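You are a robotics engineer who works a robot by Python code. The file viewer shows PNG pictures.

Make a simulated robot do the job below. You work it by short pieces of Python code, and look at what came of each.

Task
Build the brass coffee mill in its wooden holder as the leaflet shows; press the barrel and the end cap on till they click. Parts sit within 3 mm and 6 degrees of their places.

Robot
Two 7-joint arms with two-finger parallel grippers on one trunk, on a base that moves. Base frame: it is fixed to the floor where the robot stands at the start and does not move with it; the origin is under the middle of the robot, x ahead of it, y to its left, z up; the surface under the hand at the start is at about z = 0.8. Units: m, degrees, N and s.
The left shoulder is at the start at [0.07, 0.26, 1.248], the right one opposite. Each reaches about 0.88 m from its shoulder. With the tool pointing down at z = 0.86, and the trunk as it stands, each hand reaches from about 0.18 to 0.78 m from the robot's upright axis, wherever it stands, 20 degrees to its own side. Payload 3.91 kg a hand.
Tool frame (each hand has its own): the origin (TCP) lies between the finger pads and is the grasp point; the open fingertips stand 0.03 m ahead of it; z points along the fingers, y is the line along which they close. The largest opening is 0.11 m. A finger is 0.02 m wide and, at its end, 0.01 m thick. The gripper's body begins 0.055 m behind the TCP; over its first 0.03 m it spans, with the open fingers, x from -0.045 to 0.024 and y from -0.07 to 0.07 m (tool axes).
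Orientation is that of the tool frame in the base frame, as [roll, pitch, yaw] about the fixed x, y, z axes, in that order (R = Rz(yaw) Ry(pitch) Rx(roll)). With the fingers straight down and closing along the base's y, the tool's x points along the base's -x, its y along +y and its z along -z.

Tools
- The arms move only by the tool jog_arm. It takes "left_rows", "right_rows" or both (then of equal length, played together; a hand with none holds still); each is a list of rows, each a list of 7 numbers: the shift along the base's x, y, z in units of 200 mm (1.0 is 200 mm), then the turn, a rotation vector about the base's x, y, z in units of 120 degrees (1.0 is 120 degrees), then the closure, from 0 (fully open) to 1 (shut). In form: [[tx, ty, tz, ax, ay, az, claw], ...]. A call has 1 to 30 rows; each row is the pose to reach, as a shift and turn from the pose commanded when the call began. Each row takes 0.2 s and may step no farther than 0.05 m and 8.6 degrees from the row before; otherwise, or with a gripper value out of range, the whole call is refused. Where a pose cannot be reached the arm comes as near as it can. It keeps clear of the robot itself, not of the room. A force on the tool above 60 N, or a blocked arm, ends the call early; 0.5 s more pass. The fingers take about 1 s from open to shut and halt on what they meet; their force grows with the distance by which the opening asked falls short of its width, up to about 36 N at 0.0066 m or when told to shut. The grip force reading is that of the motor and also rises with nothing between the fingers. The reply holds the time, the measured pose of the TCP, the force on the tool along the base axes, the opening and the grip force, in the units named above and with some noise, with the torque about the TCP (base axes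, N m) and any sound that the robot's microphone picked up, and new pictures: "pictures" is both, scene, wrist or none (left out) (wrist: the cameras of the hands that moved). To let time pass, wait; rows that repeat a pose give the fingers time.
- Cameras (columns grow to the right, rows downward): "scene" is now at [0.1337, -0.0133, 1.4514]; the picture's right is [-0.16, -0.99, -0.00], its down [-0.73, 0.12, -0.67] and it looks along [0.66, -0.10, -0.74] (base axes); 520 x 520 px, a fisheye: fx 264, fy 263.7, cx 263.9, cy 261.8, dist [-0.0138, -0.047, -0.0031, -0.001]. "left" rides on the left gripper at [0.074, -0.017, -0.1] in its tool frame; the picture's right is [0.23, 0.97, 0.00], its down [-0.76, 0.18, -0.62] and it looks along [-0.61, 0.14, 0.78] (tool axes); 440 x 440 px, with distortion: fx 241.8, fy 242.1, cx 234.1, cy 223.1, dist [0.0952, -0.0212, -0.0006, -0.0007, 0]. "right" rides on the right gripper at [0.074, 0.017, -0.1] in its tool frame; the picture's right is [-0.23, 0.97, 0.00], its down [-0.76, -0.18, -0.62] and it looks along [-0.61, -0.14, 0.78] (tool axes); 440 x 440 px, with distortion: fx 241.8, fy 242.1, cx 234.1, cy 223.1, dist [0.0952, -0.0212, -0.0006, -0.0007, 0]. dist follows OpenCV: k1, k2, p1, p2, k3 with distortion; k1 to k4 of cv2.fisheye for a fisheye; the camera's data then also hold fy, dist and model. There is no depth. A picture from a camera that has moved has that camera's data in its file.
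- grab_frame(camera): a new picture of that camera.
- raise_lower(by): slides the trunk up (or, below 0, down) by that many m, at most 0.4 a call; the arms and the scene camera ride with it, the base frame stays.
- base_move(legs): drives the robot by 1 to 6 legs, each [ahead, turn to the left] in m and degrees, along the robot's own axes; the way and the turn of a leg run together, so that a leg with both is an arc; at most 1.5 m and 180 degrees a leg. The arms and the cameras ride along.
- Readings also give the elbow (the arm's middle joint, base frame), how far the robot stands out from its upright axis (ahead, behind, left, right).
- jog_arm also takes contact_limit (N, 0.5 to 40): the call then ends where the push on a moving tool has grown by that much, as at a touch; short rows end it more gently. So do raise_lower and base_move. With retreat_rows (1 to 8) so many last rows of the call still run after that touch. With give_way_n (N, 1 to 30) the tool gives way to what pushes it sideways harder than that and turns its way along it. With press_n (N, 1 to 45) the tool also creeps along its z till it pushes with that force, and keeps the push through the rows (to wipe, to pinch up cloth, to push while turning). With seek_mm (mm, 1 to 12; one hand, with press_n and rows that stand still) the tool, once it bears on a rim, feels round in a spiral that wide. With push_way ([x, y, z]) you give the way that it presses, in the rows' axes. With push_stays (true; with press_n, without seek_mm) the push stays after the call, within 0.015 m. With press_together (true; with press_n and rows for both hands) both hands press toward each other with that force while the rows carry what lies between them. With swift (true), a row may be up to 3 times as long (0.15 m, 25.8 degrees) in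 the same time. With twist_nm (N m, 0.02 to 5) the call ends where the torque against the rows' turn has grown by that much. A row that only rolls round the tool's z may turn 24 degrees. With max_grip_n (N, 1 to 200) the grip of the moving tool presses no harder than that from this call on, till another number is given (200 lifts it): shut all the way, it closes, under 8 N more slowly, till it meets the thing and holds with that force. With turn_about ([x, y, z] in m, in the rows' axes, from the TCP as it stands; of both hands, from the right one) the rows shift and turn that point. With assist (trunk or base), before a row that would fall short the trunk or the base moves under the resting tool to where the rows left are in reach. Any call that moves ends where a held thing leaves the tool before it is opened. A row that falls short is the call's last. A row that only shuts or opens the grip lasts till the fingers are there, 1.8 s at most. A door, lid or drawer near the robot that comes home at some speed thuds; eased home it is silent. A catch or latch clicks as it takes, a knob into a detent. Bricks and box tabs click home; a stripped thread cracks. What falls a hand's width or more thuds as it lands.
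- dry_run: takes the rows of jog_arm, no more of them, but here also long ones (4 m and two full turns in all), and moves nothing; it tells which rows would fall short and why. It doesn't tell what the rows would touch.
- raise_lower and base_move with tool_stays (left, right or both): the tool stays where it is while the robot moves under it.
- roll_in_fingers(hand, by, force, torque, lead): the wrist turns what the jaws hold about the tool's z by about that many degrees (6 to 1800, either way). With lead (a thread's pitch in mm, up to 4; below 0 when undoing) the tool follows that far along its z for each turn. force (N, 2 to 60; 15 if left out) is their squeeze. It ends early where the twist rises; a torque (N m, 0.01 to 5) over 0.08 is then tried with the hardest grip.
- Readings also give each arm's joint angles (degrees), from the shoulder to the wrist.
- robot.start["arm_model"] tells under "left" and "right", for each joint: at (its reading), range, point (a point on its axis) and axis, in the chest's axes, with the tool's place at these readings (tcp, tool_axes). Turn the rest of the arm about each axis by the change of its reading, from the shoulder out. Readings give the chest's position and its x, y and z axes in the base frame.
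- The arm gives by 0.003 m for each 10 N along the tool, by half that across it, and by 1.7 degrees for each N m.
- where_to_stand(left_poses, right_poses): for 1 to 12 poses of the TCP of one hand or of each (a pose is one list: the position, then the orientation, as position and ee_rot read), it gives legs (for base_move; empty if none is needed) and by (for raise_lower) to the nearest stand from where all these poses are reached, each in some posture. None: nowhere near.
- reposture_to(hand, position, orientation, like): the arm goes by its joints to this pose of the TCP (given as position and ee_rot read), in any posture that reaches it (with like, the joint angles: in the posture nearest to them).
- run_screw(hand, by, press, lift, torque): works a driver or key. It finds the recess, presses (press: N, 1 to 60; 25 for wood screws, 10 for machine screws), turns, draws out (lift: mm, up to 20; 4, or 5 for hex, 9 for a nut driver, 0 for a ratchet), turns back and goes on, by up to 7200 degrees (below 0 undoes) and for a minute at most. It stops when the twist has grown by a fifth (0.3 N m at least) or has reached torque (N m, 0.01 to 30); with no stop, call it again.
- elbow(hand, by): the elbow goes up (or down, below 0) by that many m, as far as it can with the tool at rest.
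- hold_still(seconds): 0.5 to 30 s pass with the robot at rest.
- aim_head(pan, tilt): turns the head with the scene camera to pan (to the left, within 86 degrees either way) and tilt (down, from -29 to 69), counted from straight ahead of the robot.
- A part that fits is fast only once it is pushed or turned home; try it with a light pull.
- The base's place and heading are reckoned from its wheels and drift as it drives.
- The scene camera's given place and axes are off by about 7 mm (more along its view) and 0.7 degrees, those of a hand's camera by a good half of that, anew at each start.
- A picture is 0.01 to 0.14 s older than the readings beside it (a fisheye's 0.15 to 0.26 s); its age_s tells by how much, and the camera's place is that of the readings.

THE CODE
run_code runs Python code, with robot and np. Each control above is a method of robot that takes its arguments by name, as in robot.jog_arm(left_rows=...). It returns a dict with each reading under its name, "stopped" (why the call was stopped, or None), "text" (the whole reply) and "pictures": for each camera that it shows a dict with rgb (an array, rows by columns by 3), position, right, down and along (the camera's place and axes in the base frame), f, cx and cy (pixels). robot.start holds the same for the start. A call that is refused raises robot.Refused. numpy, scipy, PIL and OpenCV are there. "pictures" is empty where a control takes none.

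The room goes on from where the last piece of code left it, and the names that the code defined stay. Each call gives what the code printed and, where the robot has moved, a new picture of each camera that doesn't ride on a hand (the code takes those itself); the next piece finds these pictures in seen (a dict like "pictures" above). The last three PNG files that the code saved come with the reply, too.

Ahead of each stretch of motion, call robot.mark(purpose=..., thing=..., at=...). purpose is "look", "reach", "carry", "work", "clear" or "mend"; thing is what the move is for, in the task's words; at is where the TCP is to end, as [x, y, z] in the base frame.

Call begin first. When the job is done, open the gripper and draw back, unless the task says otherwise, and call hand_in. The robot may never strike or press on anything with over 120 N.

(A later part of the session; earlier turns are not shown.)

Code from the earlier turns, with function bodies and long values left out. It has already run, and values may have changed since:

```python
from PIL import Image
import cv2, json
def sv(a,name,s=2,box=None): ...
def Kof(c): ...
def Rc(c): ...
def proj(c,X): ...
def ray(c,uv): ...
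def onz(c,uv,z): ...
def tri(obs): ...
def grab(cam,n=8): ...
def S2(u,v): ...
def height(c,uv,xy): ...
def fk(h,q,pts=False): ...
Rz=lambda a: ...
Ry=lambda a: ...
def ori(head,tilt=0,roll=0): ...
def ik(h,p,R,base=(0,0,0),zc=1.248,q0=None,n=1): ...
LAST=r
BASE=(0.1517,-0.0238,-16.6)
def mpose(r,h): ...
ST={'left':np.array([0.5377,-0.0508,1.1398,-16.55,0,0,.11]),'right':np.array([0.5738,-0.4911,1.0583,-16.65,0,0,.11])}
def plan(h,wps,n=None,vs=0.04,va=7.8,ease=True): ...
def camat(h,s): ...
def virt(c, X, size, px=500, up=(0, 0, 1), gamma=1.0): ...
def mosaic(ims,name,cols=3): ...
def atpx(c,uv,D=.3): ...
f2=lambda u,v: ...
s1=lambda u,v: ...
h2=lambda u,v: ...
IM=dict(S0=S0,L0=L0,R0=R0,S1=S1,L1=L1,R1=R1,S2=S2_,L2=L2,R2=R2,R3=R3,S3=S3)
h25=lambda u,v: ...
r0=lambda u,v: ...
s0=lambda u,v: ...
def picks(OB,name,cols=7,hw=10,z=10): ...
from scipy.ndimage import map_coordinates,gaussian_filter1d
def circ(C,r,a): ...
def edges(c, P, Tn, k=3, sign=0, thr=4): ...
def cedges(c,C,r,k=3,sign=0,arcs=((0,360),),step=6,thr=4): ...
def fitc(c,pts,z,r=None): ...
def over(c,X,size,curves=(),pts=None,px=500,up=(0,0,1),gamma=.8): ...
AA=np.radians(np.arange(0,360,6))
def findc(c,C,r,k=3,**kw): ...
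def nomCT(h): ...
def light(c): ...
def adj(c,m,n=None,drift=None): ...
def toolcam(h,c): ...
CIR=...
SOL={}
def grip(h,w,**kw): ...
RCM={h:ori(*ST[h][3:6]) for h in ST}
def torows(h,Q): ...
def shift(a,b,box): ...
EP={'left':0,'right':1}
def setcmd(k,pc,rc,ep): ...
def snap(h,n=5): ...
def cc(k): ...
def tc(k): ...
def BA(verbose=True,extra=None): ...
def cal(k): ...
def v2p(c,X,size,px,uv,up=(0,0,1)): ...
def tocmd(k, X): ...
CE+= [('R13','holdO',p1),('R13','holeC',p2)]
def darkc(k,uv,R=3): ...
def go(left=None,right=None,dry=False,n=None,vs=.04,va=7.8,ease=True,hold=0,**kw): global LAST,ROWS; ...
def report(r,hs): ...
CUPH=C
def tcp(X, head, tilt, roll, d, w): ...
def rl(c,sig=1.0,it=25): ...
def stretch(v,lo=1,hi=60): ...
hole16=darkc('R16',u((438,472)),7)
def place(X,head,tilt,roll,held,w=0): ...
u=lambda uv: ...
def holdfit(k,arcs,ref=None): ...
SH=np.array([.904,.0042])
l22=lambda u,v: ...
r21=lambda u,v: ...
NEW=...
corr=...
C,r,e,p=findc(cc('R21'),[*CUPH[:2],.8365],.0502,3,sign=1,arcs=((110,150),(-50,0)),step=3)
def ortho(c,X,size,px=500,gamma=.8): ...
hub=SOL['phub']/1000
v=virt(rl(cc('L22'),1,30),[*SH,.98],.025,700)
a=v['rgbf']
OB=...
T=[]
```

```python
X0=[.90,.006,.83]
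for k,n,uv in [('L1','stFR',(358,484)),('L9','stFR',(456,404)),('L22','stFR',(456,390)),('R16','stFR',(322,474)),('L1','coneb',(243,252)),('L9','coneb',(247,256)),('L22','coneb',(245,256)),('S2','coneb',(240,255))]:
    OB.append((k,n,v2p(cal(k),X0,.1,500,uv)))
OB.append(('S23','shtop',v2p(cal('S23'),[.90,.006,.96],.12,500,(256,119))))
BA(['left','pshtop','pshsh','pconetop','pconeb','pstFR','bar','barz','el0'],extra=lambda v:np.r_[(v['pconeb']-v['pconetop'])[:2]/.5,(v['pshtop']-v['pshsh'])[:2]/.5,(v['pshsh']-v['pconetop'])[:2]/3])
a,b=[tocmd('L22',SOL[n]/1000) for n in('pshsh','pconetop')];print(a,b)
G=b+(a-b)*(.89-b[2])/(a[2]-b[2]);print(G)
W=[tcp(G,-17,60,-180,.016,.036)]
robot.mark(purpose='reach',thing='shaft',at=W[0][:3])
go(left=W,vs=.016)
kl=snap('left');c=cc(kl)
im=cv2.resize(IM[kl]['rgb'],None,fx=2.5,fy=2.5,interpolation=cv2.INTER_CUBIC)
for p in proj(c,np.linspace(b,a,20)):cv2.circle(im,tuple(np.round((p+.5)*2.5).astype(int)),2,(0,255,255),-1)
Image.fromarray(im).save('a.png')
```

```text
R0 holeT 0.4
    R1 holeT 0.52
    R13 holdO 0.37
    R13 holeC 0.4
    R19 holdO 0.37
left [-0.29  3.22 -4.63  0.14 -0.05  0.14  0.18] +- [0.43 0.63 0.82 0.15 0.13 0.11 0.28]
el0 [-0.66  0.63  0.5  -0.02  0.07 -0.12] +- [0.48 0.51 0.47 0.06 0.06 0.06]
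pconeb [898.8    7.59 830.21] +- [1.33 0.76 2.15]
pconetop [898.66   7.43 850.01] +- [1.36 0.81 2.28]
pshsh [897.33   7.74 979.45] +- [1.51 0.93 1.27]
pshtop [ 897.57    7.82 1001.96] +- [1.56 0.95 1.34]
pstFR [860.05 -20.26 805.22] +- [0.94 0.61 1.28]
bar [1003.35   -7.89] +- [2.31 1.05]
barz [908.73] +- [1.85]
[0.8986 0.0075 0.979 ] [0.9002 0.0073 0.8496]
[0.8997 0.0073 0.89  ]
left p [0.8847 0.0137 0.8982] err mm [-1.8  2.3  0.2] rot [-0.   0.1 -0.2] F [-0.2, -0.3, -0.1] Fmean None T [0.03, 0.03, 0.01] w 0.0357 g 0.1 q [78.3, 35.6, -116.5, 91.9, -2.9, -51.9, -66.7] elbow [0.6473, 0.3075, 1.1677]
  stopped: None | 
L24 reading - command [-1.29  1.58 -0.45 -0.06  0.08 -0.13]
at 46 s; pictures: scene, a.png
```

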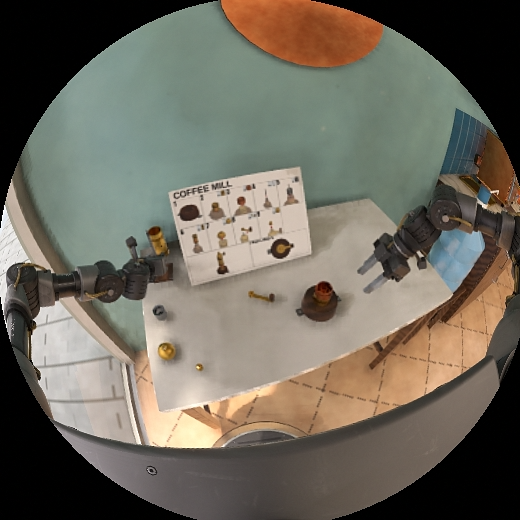

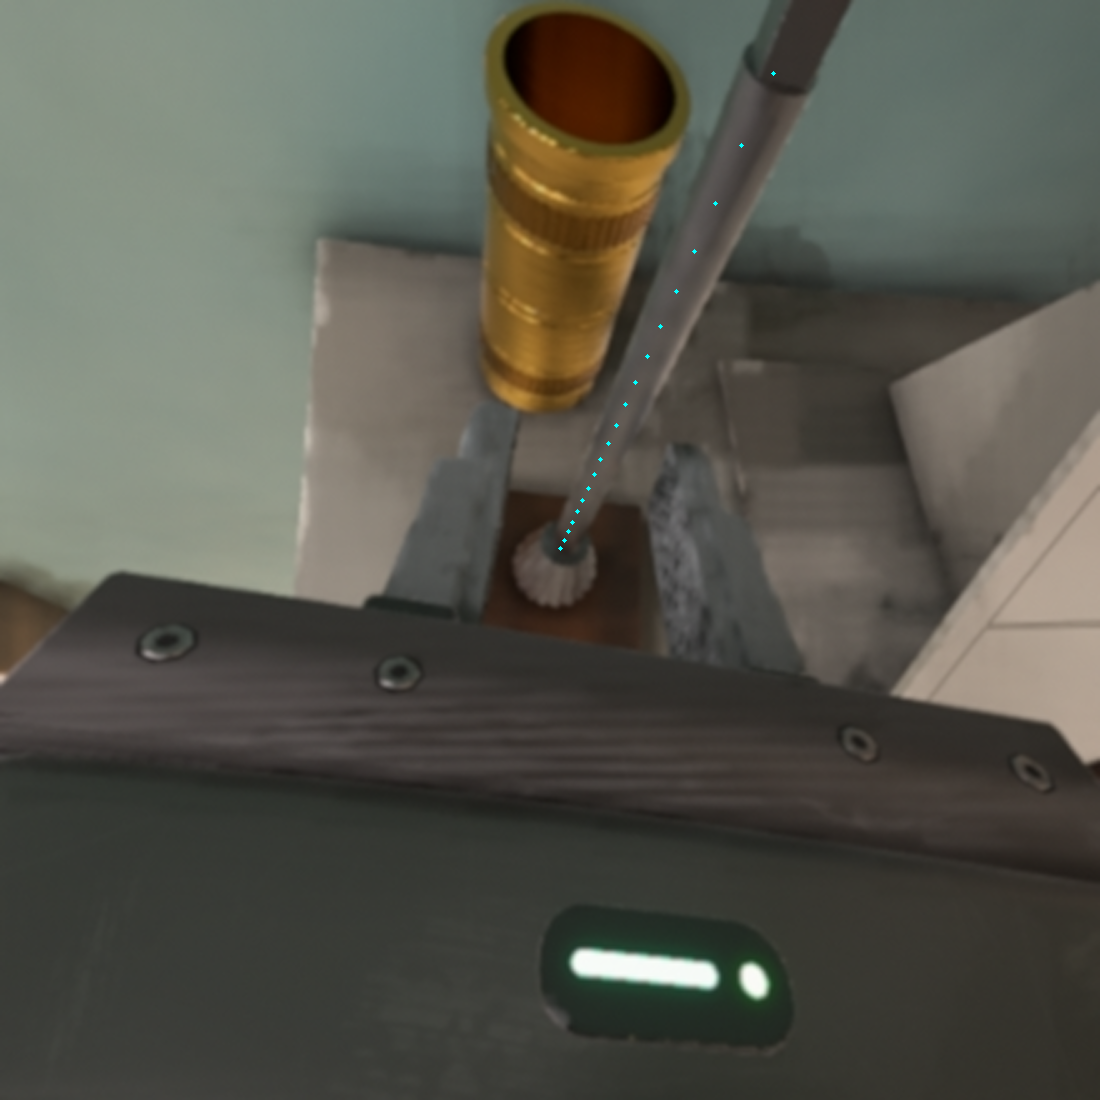

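```python
OB+=[(kl,'shsh',h25(778,72)),(kl,'conetop',h25(565,543)),(kl,'coneb',h25(555,566)),(kl,'tcf',h25(317,238)),(kl,'g6b',h25(989,625))]
C,r,e,p=findc(cc(kl),tocmd('L22',[*SOL['bar']/1000,SOL['barz'][0]/1000]),.022,2.5,sign=1,step=6);print(C,r,e);CE.append((kl,'barI',p))
EX=lambda v:np.r_[(v['pconeb']-v['pconetop'])[:2]/.5,(v['pshtop']-v['pshsh'])[:2]/.5,(v['pshsh']-v['pconetop'])[:2]/3]
BA(['left','pshtop','pshsh','pconetop','pconeb','bar','barz'],extra=EX)
for n in('pshsh','pconeb'):
    X=tocmd(kl,SOL[n]/1000);print(n,X,RCM['left'].T@(X-ST['left'][:3]))
kA=kl
grip('left',0.0)
kB=snap('left')
s=ST['left'].copy();s[2]+=.045
robot.mark(purpose='carry',thing='shaft',at=tcp([*CUPH[:2],.935],-100,60,-180,.016,0)[:3])
go(left=[s],vs=.012,hold=0)
kC=snap('left');ks=snap('scene',3)
mosaic([cv2.resize(IM[k]['rgb'][:270,160:360],None,fx=3,fy=3,interpolation=cv2.INTER_CUBIC) for k in(kA,kB,kC)],'a.png')
mosaic([np.clip((virt(rl(cc(k),1,20),[.8986,.0075,.982+dz],.02,600)['rgbf']-30)*3,0,255).astype(np.uint8) for k,dz in((kA,0),(kB,0),(kC,.045))],'b.png')
```

```text
[ 1.0061 -0.0095  0.9085] 0.022472063245264413 0.04936340222722567
    L9 shsh [ 0.2 -0.8]
    R0 holeT 0.4
    R1 holeT 0.52
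    R13 holdO 0.37
    R13 holeC 0.4
    R19 holdO 0.37
left [-0.56  3.87 -4.84 -0.06 -0.13  0.08  0.21] +- [0.38 0.56 0.82 0.13 0.12 0.1  0.27]
pconeb [900.7    6.69 827.68] +- [1.05 0.69 1.81]
pconetop [900.77   6.5  847.32] +- [1.08 0.73 1.9 ]
pshsh [900.     6.61 977.48] +- [1.32 0.87 1.06]
pshtop [ 900.18    6.65 1000.05] +- [1.38 0.89 1.24]
bar [1003.94   -8.02] +- [1.71 0.86]
barz [909.16] +- [1.35]
pshsh [0.9013 0.0052 0.9774] [ 0.0767  0.0015 -0.0259]
pconeb [0.9023 0.0052 0.8276] [-0.0526  0.0013  0.0499]
left p [0.885  0.0137 0.898 ] err mm [-1.5  2.3  0. ] rot [ 0.   0.1 -0.2] F [0.3, -0.5, 0.4] Fmean [0.41, -0.14, -0.12] T [0.01, -0.03, -0.04] w 0.0071 g 35.8 q [78.3, 35.6, -116.5, 91.9, -3.0, -51.9, -66.7] elbow [0.6473, 0.3075, 1.1677]
  stopped: None | 
L25 reading - command [-1.02  1.53 -0.67 -0.03  0.09 -0.14]
left p [0.8863 0.0132 0.9436] err mm [-0.2  1.8  0.6] rot [-0.   0.1 -0.2] F [-0.3, 0.4, -1.7] Fmean None T [0.01, 0.05, 0.0] w 0.0071 g 35.8 q [81.6, 38.1, -111.2, 96.7, -13.1, -53.0, -63.0] elbow [0.6517, 0.3185, 1.1911]
  stopped: None | 
L26 reading - command [ 0.57  1.92  1.52 -0.04  0.25 -0.13]
S27
at 48 s; pictures: scene, a.png, b.png
```

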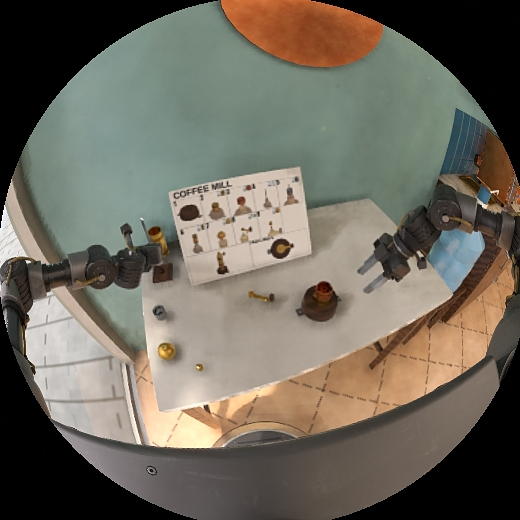

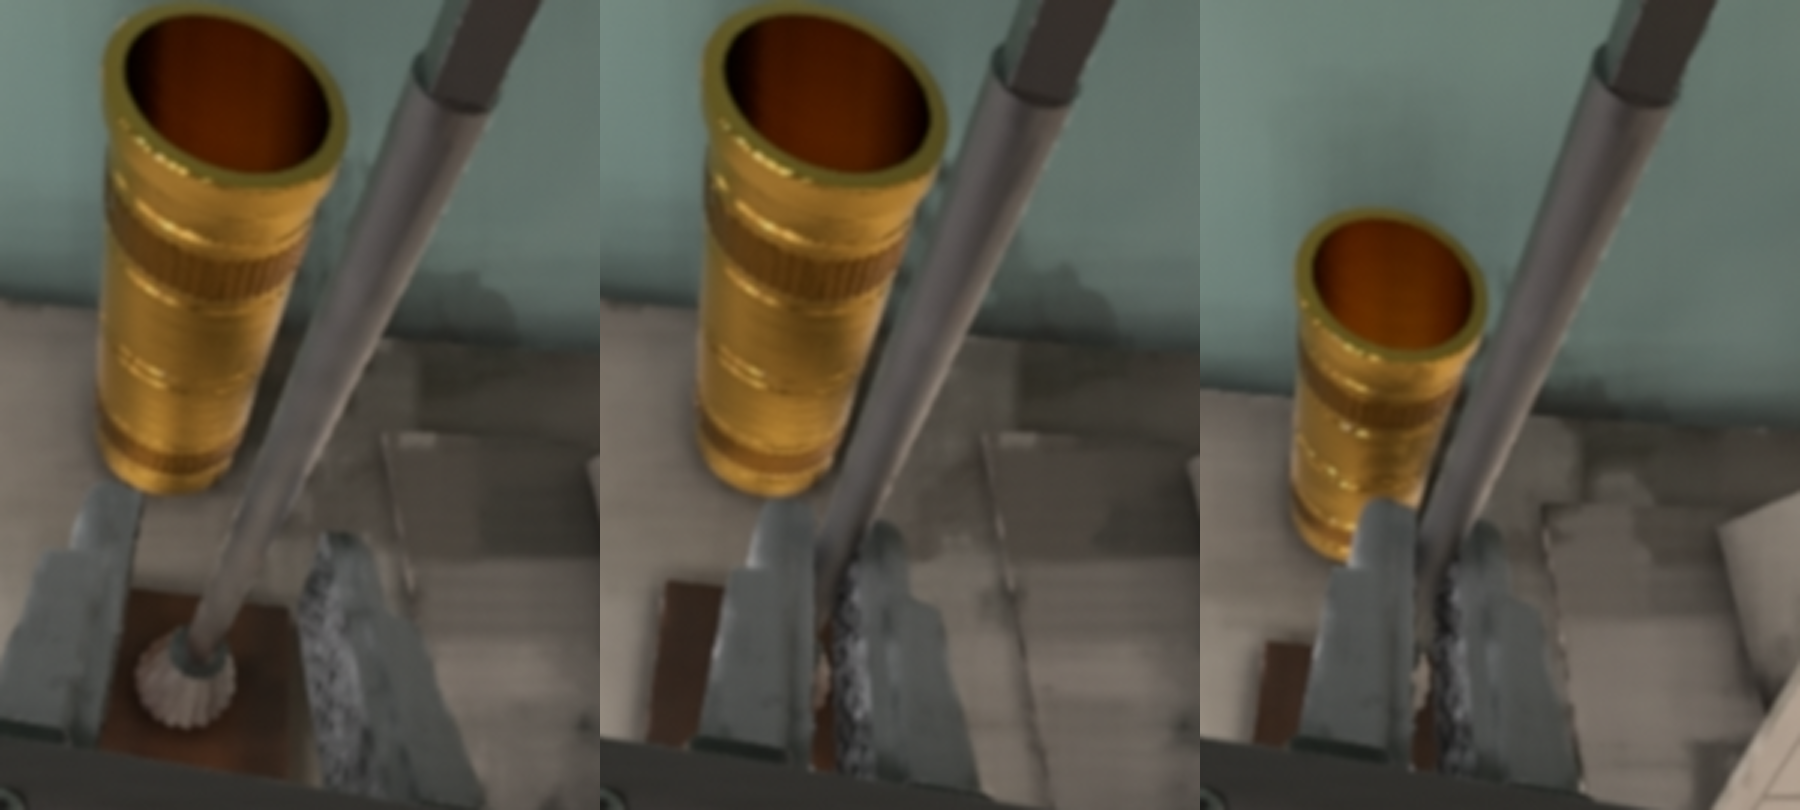

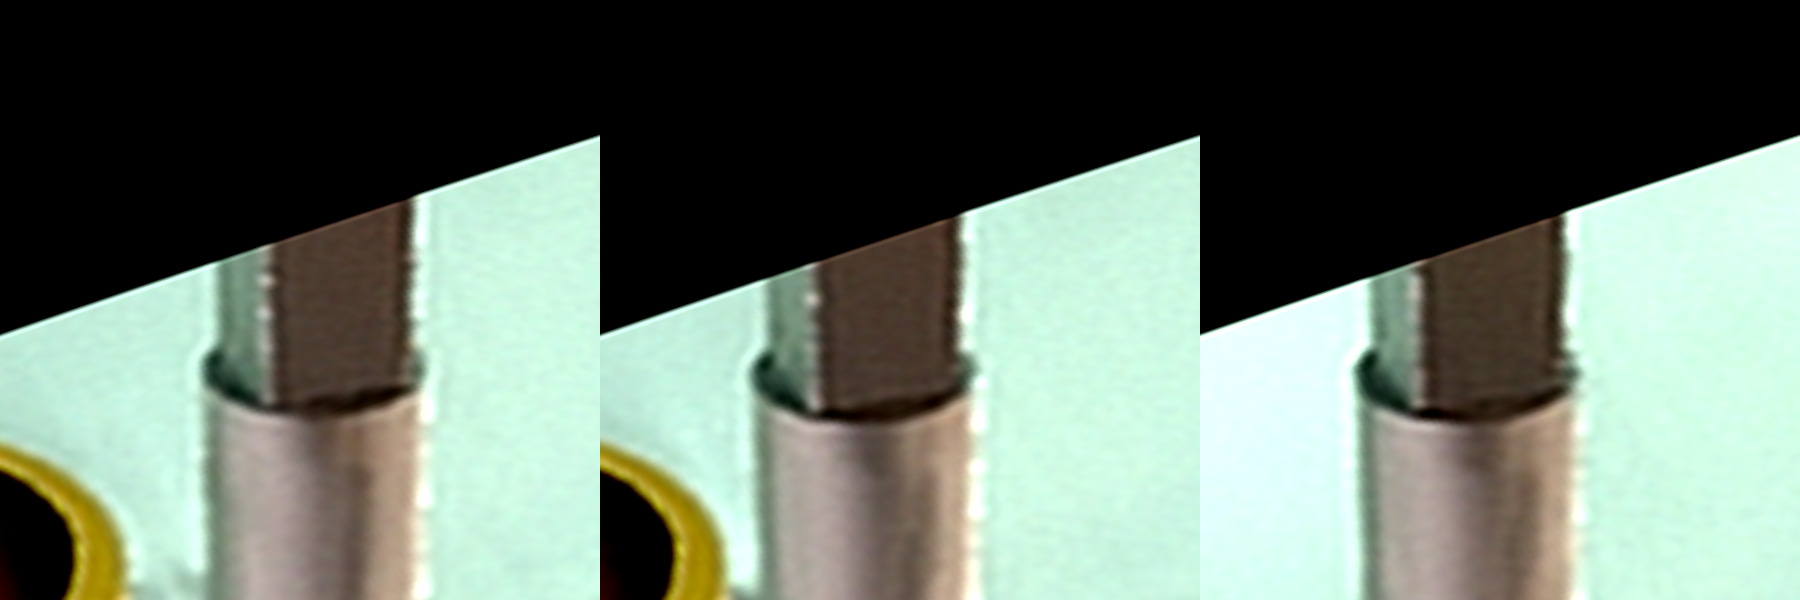

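```python
HS=np.array([-.0526,0,.0499])  # cone base in the tool frame
HL=np.array([*(SOL['cupH']-SOL['el0'][:2])/1000]);print(HL)
W=[place([.82,.0,.905],-27,60,-180,HS),place([.68,-.17,.94],-62,60,-180,HS),place([*HL,.932],-100,60,-180,HS)]
if go(left=W,dry=True,vs=.03,va=6):
    go(left=W,vs=.03,va=6)
    kl=snap('left');kr=snap('right');ks=snap('scene',4)
    ax=np.linspace([*SOL['cupH']/1000,.87],[*SOL['cupH']/1000,1.11],25)
    mosaic([over(cal(kr),[*HL,.92],.13,[ax],None,750),over(cal(kl),[*HL,.88],.15,[ax,circ([*SOL['H']/1000,.837],.0503,AA)],None,750),over(cal(ks),[*HL,.97],.3,[ax],None,750),cv2.resize(IM[kl]['rgb'],(750,750),interpolation=cv2.INTER_CUBIC)],'a.png',2)
```

```text
[ 0.5759 -0.3967]
21 rows every row is in reach
left p [ 0.5761 -0.3788  1.0033] err mm [-2.7  1.2  0.8] rot [ 0.2  0.1 -0.4] F [-0.7, -0.3, -0.9] Fmean None T [0.02, -0.02, 0.03] w 0.0071 g 35.8 q [86.7, -0.6, -109.0, 85.5, -11.0, -3.2, -90.3] elbow [0.6426, 0.0671, 1.2175]
  stopped: None | 
L28 reading - command [-1.68 -0.46  0.57  0.17  0.08 -0.27]
R29 reading - command [-0.45 -0.9  -0.38 -0.19  0.03 -0.23]
S30
at 52 s; pictures: scene, a.png
```

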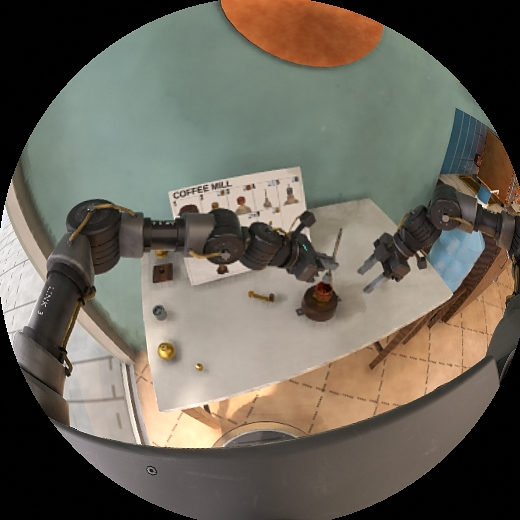

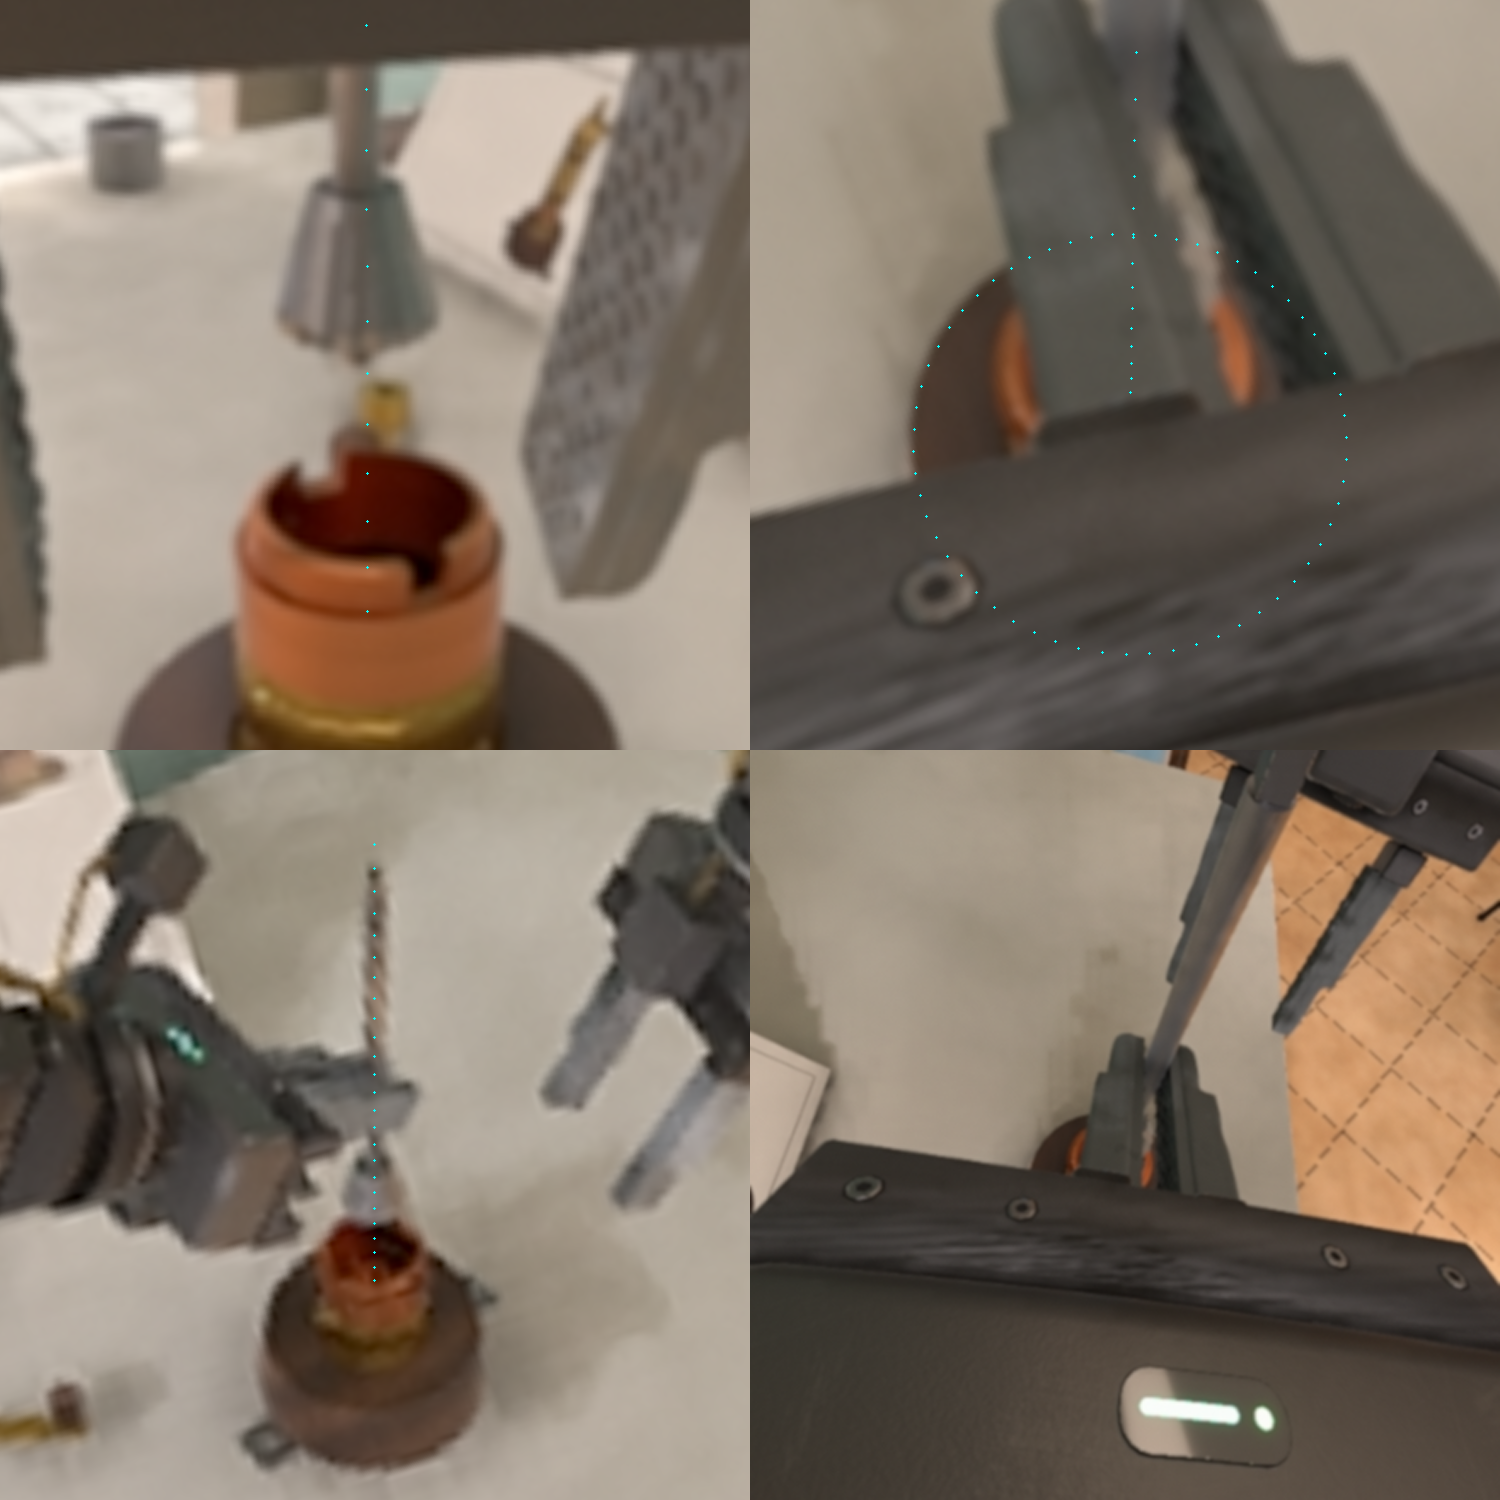

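```python
print('hub top',height(cc('R16'),hole16,[.6692,-.0361]))
def lateral(c,xy,z,half,rng=(.6,1.5),dz=.002,ch=None):
    # silhouette edges of a round thing about the upright axis xy at height z: returns centre offset (to picture right), radius, right vector
    a=np.array([*xy,z])-c['position'];r=np.cross(a,[0,0,1]);r/=np.linalg.norm(r)
    s=np.arange(-half*rng[1]*1.3,half*rng[1]*1.3,5e-5);v=0
    for zz in np.linspace(z-dz,z+dz,9):
        p=proj(c,np.array([*xy,zz])+s[:,None]*r);v=v+np.array([map_coordinates(c['rgbf'][...,j],p[:,::-1].T,order=1) for j in range(3)])/9
    pxm=np.linalg.norm(a)/c['f']/5e-5
    g=np.linalg.norm(gaussian_filter1d(v,pxm*.6,axis=1,order=1),axis=0)*pxm
    e=[];m=[]
    for sg in(-1,1):
        ok=(s*sg>half*rng[0])&(s*sg<half*rng[1]);i=np.argmax(g*ok);e.append(s[i]);m.append(g[i])
    return np.array([(e[0]+e[1])/2*1000,(e[1]-e[0])/2*1000,*m,*r[:2]]).round(2)
AX=SOL['cupH']/1000
for k in(kr,ks):
    c=cal(k);print(k)
    for n,z,half,rng,dz in [('copper',.878,.025,(.85,1.15),.004),('cone',.938,.0115,(.75,1.3),.003),('cone',.945,.0095,(.75,1.3),.003),('shaft',.963,.004,(.5,1.7),.004),('shaft',1.03,.004,(.5,1.7),.015),('shaft',1.06,.004,(.5,1.7),.015)][:4 if k==kr else 9]:
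        print(n,z,lateral(c,AX,z,half,rng,dz))
mosaic([over(cal(ks),[*AX,.91],.12,[ax],None,700),over(rl(cal(kr),.8,15),[*AX,.93],.05,[ax],None,700)],'a.png',2)
```

```text
hub top [ 0.6694 -0.0364  0.8088]
R29
copper 0.878 [ 0.35 24.43 42.49 52.6   0.82 -0.57]
cone 0.938 [-1.53 12.25 29.21 17.17  0.82 -0.57]
cone 0.945 [-1.7  10.15 32.33 45.7   0.82 -0.57]
shaft 0.963 [ 0.66  5.6  33.54 29.04  0.82 -0.57]
S30
copper 0.878 [-0.85 25.03 18.04 22.43 -0.73 -0.68]
cone 0.938 [-0.11 11.63 41.63 35.41 -0.73 -0.68]
cone 0.945 [-0.43  7.93 68.28 61.75 -0.73 -0.68]
shaft 0.963 [ 0.56  3.15 50.71 50.2  -0.73 -0.68]
shaft 1.03 [ 0.08  4.02 62.3  45.01 -0.73 -0.68]
shaft 1.06 [ 0.21  3.75 55.74 57.22 -0.73 -0.68]
at 52 s; pictures: a.png
```

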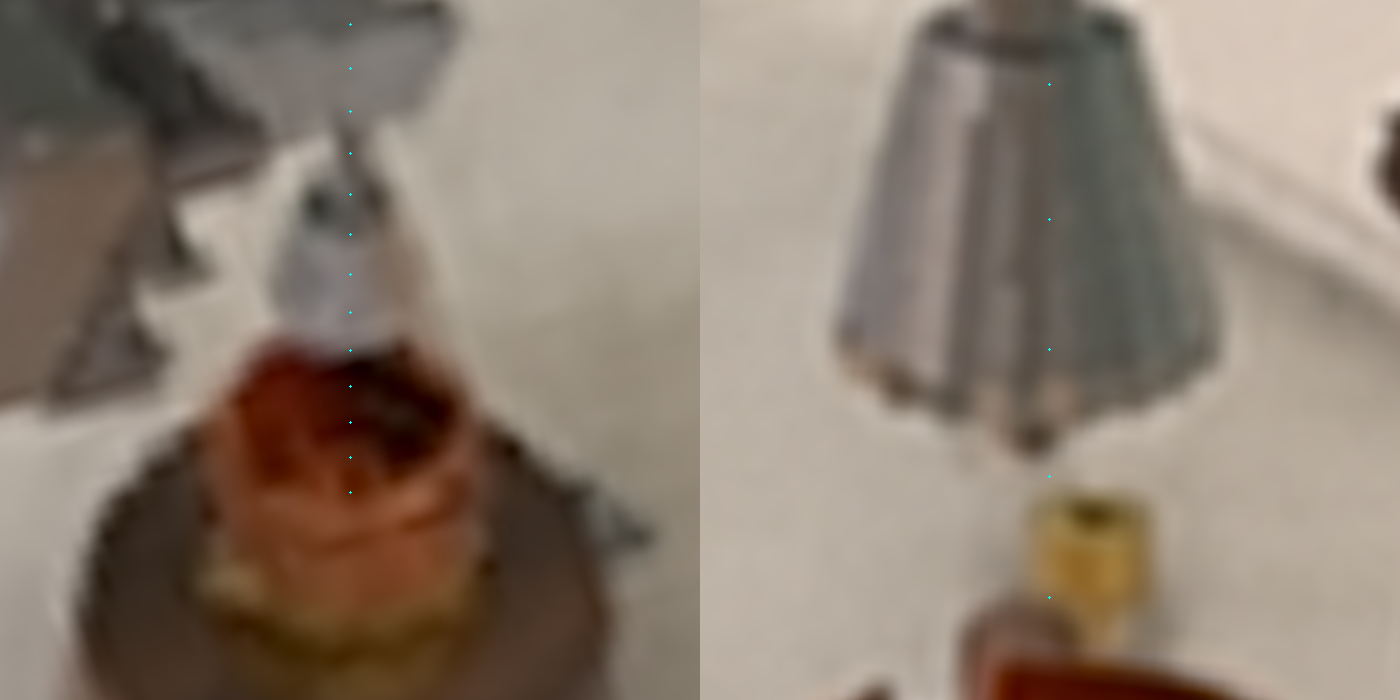

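```python
HL2=HL+[.00166,-.0006]
go(left=[place([*HL2,.905],-100,60,-180,HS),place([*HL2,.885],-100,60,-180,HS),place([*HL2,.864],-100,60,-180,HS)],vs=.004,contact_limit=4)
print('cone base at',ST['left'][:3]+RCM['left']@HS)
kl=snap('left');kr=snap('right');ks=snap('scene',4)
for k in(kr,ks):
    c=cal(k);print(k)
    for n,z,half,rng,dz in [('copper',.878,.025,(.85,1.15),.004),('shaft',.905,.004,(.5,1.7),.003),('shaft',.955,.004,(.5,1.7),.004),('shaft',1.0,.004,(.5,1.7),.015)][:3 if k==kr else 9]:
        print(n,z,lateral(c,AX,z,half,rng,dz))
mosaic([over(cal(kr),[*AX,.91],.13,[ax],None,750),over(cal(kl),[*AX,.88],.15,[ax,circ([*SOL['H']/1000,.837],.0503,AA)],None,750)],'a.png',2)
```

```text
left p [ 0.5797 -0.3791  0.9449] err mm [-0.8  1.5 -0. ] rot [ 0.1 -0.  -0.1] F [0.3, -0.1, 0.4] Fmean None T [0.03, 0.0, 0.04] w 0.0071 g 36.0 q [80.9, -2.0, -112.9, 79.9, -6.3, -1.7, -94.9] elbow [0.6353, 0.0629, 1.1757]
  stopped: stopped in row 18 (left hand): the force on the tool changed by as much as was asked; the commanded pose now lies on the row's line, as far along as the tool got | 
cone base at [ 0.5775 -0.3973  0.8744]
L31 reading - command [-1.87 -0.66  0.49  0.05  0.15 -0.14]
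R32 reading - command [-0.55 -0.99 -0.46 -0.17  0.04 -0.23]
S33
R32
copper 0.878 [ 0.73 24.3  45.6  49.39  0.82 -0.57]
shaft 0.905 [-0.02  6.77 53.15  6.82  0.82 -0.57]
shaft 0.955 [ 1.11  4.2  32.81 20.13  0.82 -0.57]
S33
copper 0.878 [-3.15 25.58 16.77 15.96 -0.73 -0.68]
shaft 0.905 [-1.07  5.57 21.59 50.44 -0.73 -0.68]
shaft 0.955 [-0.44  5.45  8.95 56.83 -0.73 -0.68]
shaft 1.0 [-0.69  3.85 61.36 47.61 -0.73 -0.68]
at 57 s; pictures: scene, a.png
```

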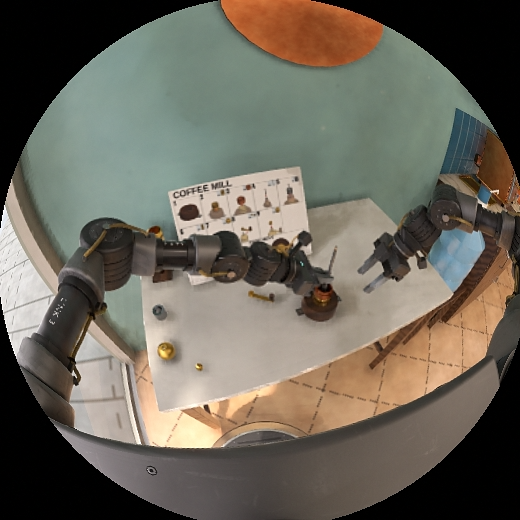

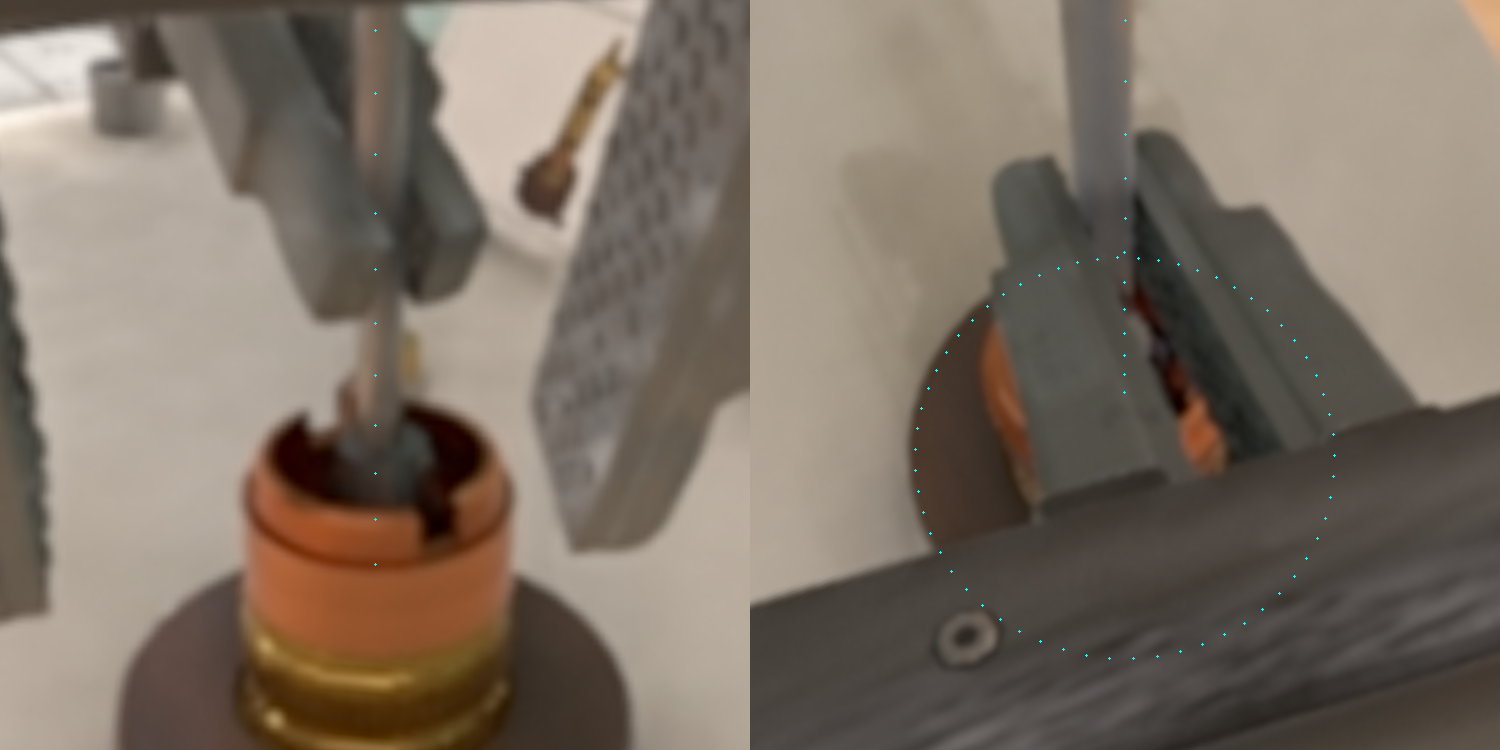

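```python
def diffview(k1,k0,X,size,px=700,g=6):
    a=virt(cal(k1),X,size,px)['rgbf'];c0=dict(cal(k1));c0['rgbf']=IM[k0]['rgbf'];b=virt(c0,X,size,px)['rgbf']
    b=b*np.median((a/np.maximum(b,1)).reshape(-1,3),0)
    return np.clip(128+(a-b)*g,0,255).astype(np.uint8)
mosaic([diffview('R29','R21',[*AX,.925],.05),diffview('R32','R29',[*AX,.875],.09),virt(rl(cal('S30'),.6,5),[.90,.006,.81],.1,700,gamma=.6),virt(rl(cc('R16'),.8,30),[.6692,-.0361,.809],.035,700,gamma=.6)],'a.png',2)
```

```text
at 57 s; pictures: a.png
```

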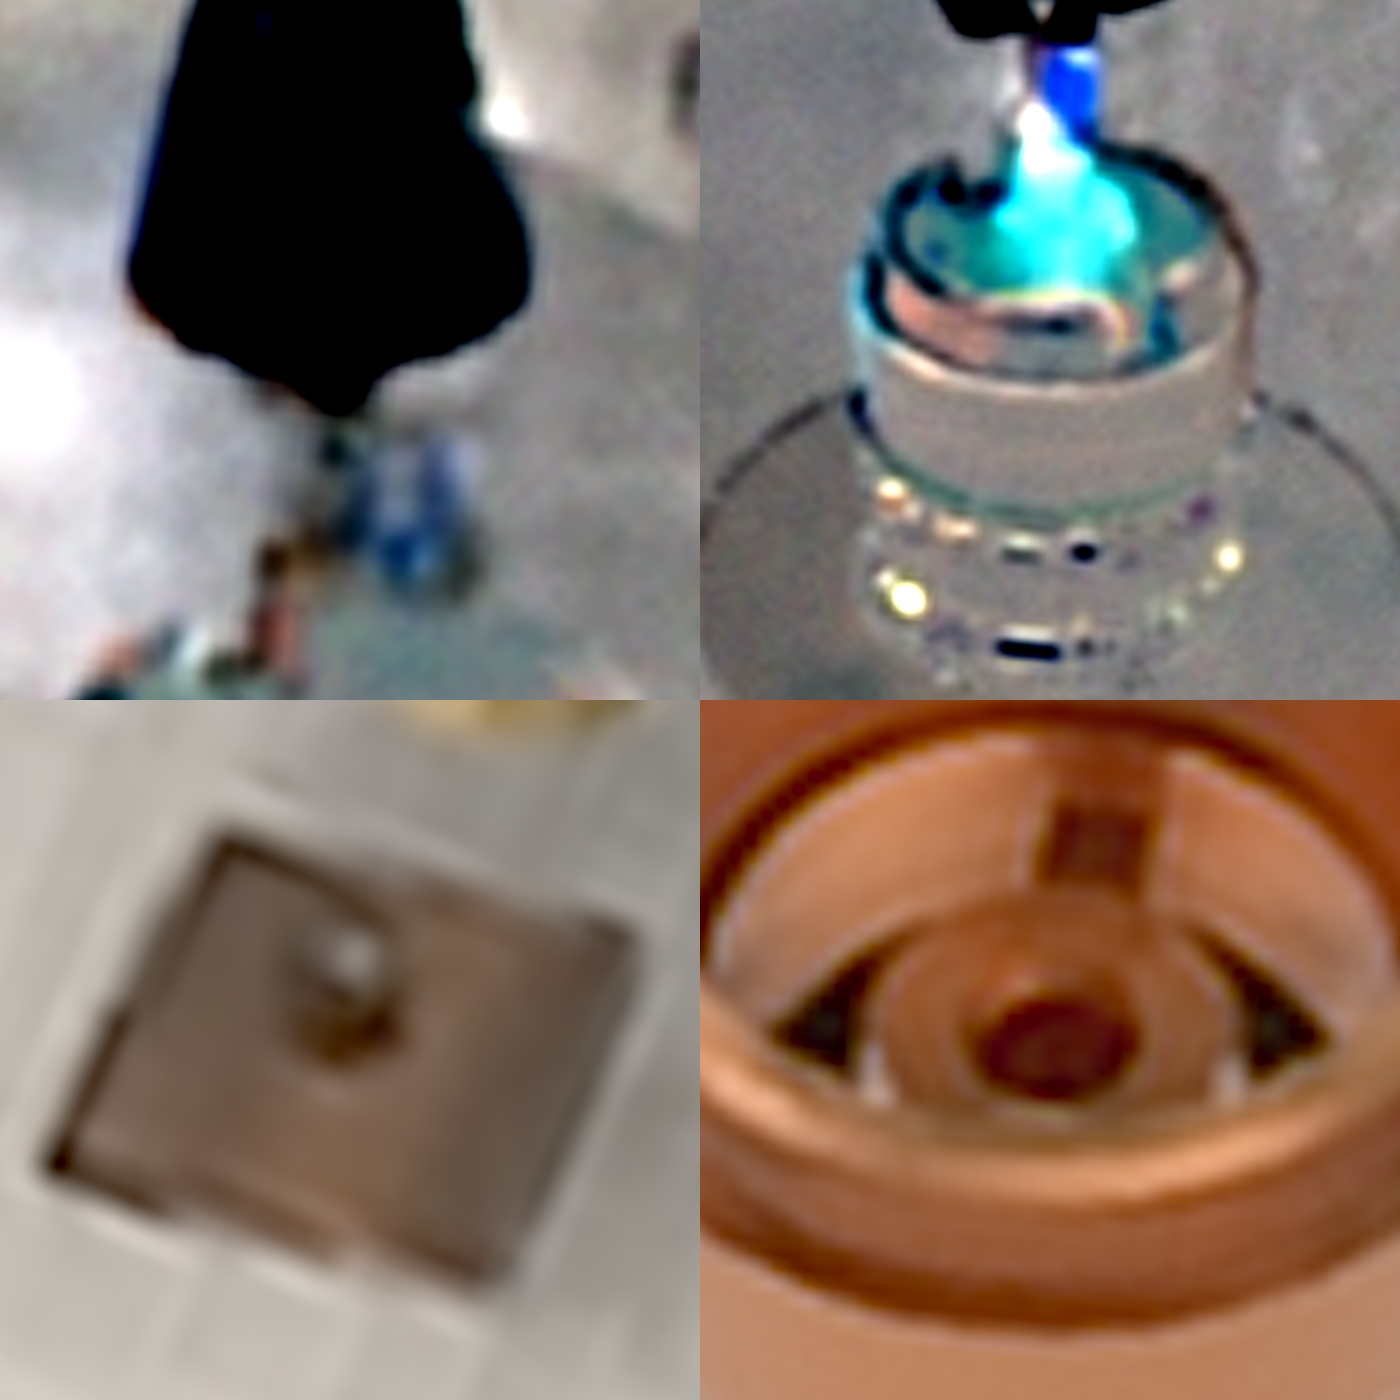

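```python
HL3=HL2+[-.0008,-.0002]
go(left=[place([*HL3,.8742],-100,60,-180,HS),place([*HL3,.866],-100,60,-180,HS)],vs=.0012,contact_limit=6)
print('cone base at',ST['left'][:3]+RCM['left']@HS)
kl=snap('left');kr=snap('right');ks=snap('scene',4)
for k in(kr,ks):
    c=cal(k);print(k)
    for n,z,half,rng,dz in [('copper',.878,.025,(.85,1.1),.004),('shaft',.955,.004,(.5,1.7),.004),('shaft',1.0,.004,(.5,1.7),.015)][:2 if k==kr else 9]:
        print(n,z,lateral(c,AX,z,half,rng,dz))
mosaic([over(cal(kr),[*AX,.91],.13,[ax],None,750),diffview(kr,'R29',[*AX,.875],.09,750)],'a.png',2)
```

```text
left p [ 0.5796 -0.3786  0.9448] err mm [-0.5  2.1 -0. ] rot [-0.  -0.  -0.1] F [0.0, 0.3, 1.6] Fmean None T [0.0, 0.01, -0.03] w 0.0071 g 36.2 q [80.8, -1.9, -112.9, 80.0, -6.3, -1.9, -95.0] elbow [0.6367, 0.0617, 1.1753]
  stopped: stopped in row 6 (left hand): the force on the tool changed by as much as was asked; the commanded pose now lies on the row's line, as far along as the tool got | 
cone base at [ 0.5772 -0.3974  0.8743]
L34 reading - command [ 0.28  1.05  1.33 -0.08  0.06 -0.1 ]
R35 reading - command [-0.74 -0.71 -0.28 -0.19  0.03 -0.24]
S36
R35
copper 0.878 [ 1.03 24.33 47.66 50.33  0.82 -0.57]
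shaft 0.955 [ 1.03  4.12 26.59 22.77  0.82 -0.57]
S36
copper 0.878 [-0.7  24.95 17.99 16.22 -0.73 -0.68]
shaft 0.955 [-1.47  4.32 21.93 53.52 -0.73 -0.68]
shaft 1.0 [-1.37  3.77 62.3  54.98 -0.73 -0.68]
at 58 s; pictures: scene, a.png
```

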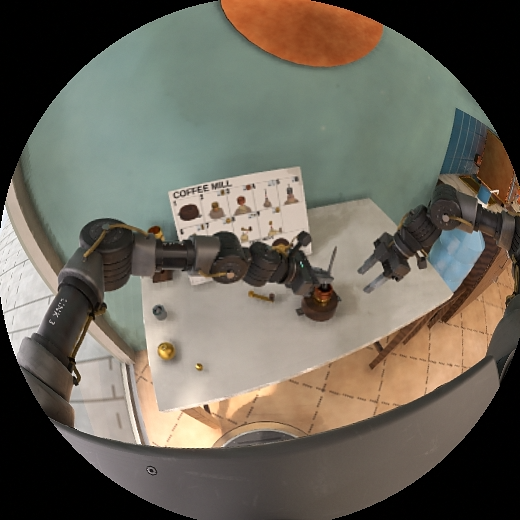

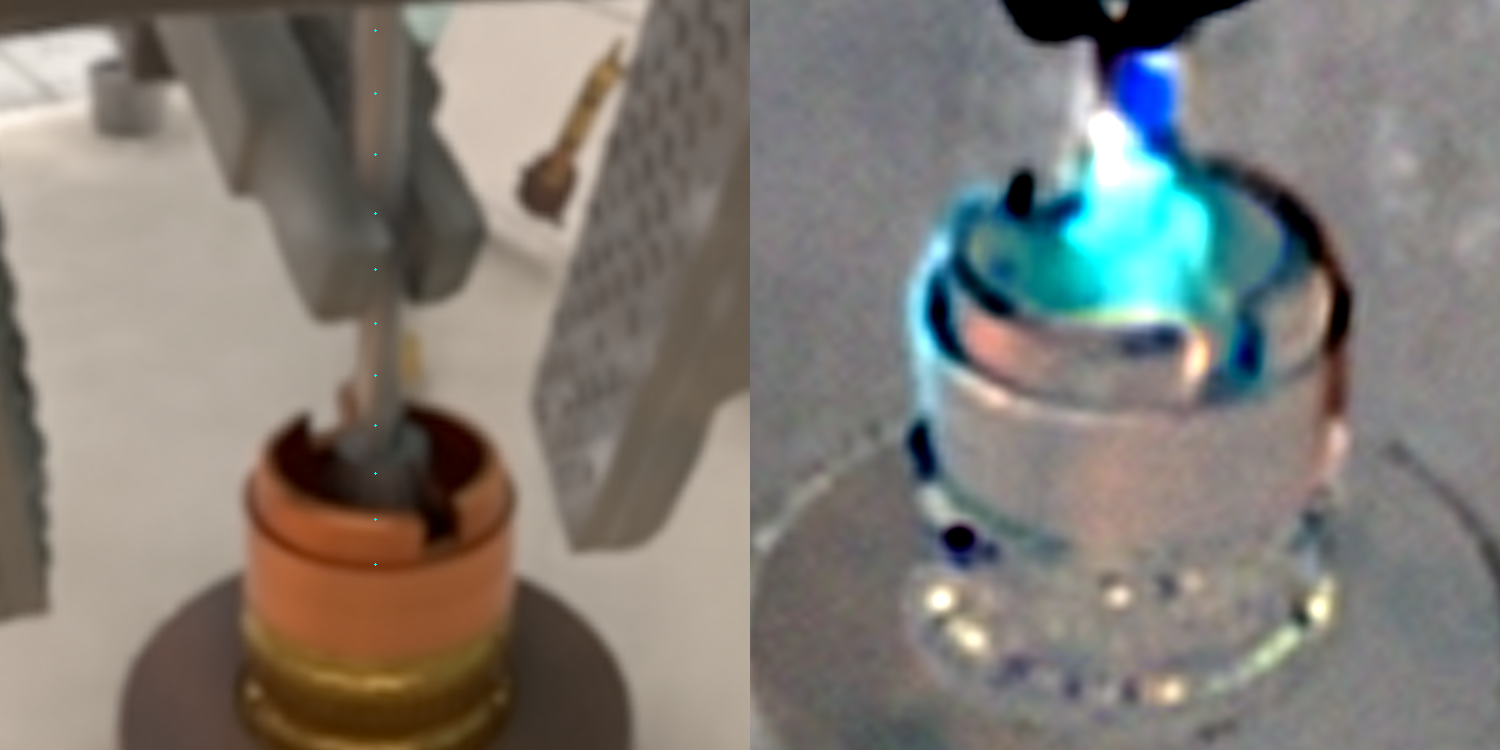

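```python
c=cal(kr)
for z in(.884,.886,.888):
    C,r,e,p=findc(c,[*AX+[.0008,-.0005],z],.025,2,sign=1,arcs=((160,310),),step=3);print(z,C,r,e)
ct=height(c,v2p(c,[*AX,.91],.13,750,(381,442)),AX+[.0012,0]);print('cone top',ct)
ST['left'][:2]=place([*HL3,.874],-100,60,-180,HS)[:2];setcmd(kl,ST['left'][:3].copy(),RCM['left'],EP['left'])
if ct[2]-.0238-(.886-.0145)<.0025:
    robot.mark(purpose='clear',thing='shaft',at=[.59,-.32,.98])
    grip('left',.022)
    kl=snap('left');kr=snap('right');ks=snap('scene',4)
    for k in(kr,ks):
        c=cal(k);print(k)
        for n,z,half,rng,dz in [('copper',.878,.025,(.85,1.1),.004),('shaft',.955,.004,(.5,1.7),.004),('shaft',1.0,.004,(.2,2.2),.015)][:2 if k==kr else 9]:
            print(n,z,lateral(c,AX,z,half,rng,dz))
    mosaic([over(cal(kr),[*AX,.91],.13,[ax],None,750),cv2.resize(IM[kl]['rgb'],(750,750),interpolation=cv2.INTER_CUBIC)],'a.png',2)
```

```text
0.884 [ 0.5775 -0.3935  0.884 ] 0.02512809493781537 0.1279619139047134
0.886 [ 0.5757 -0.3961  0.886 ] 0.024798649771481773 0.12362491763176497
0.888 [ 0.5739 -0.3986  0.888 ] 0.024411647468150617 0.12874659650178277
cone top [ 0.5764 -0.3956  0.896 ]
left p [ 0.5797 -0.3788  0.9445] err mm [ 0.   2.  -0.3] rot [ 0.2 -0.1 -0. ] F [0.6, 0.2, 0.8] Fmean [0.23, -0.25, 0.63] T [0.0, 0.01, -0.01] w 0.0217 g 0.0 q [80.8, -2.0, -112.9, 79.9, -6.3, -1.8, -95.0] elbow [0.6367, 0.0617, 1.1753]
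  stopped: None | 
L37 reading - command [ 0.93  0.94  0.99 -0.04  0.06 -0.1 ]
R38 reading - command [-0.54 -0.9  -0.27 -0.18  0.04 -0.24]
S39
R38
copper 0.878 [ 0.8  24.4  47.13 50.4   0.82 -0.57]
shaft 0.955 [ 0.86  4.1  52.86 24.01  0.82 -0.57]
S39
copper 0.878 [-0.75 24.85 16.99 15.67 -0.73 -0.68]
shaft 0.955 [-2.14  4.25 11.59 74.13 -0.73 -0.68]
shaft 1.0 [-1.37  3.42 70.07 63.49 -0.73 -0.68]
at 59 s; pictures: scene, a.png
```

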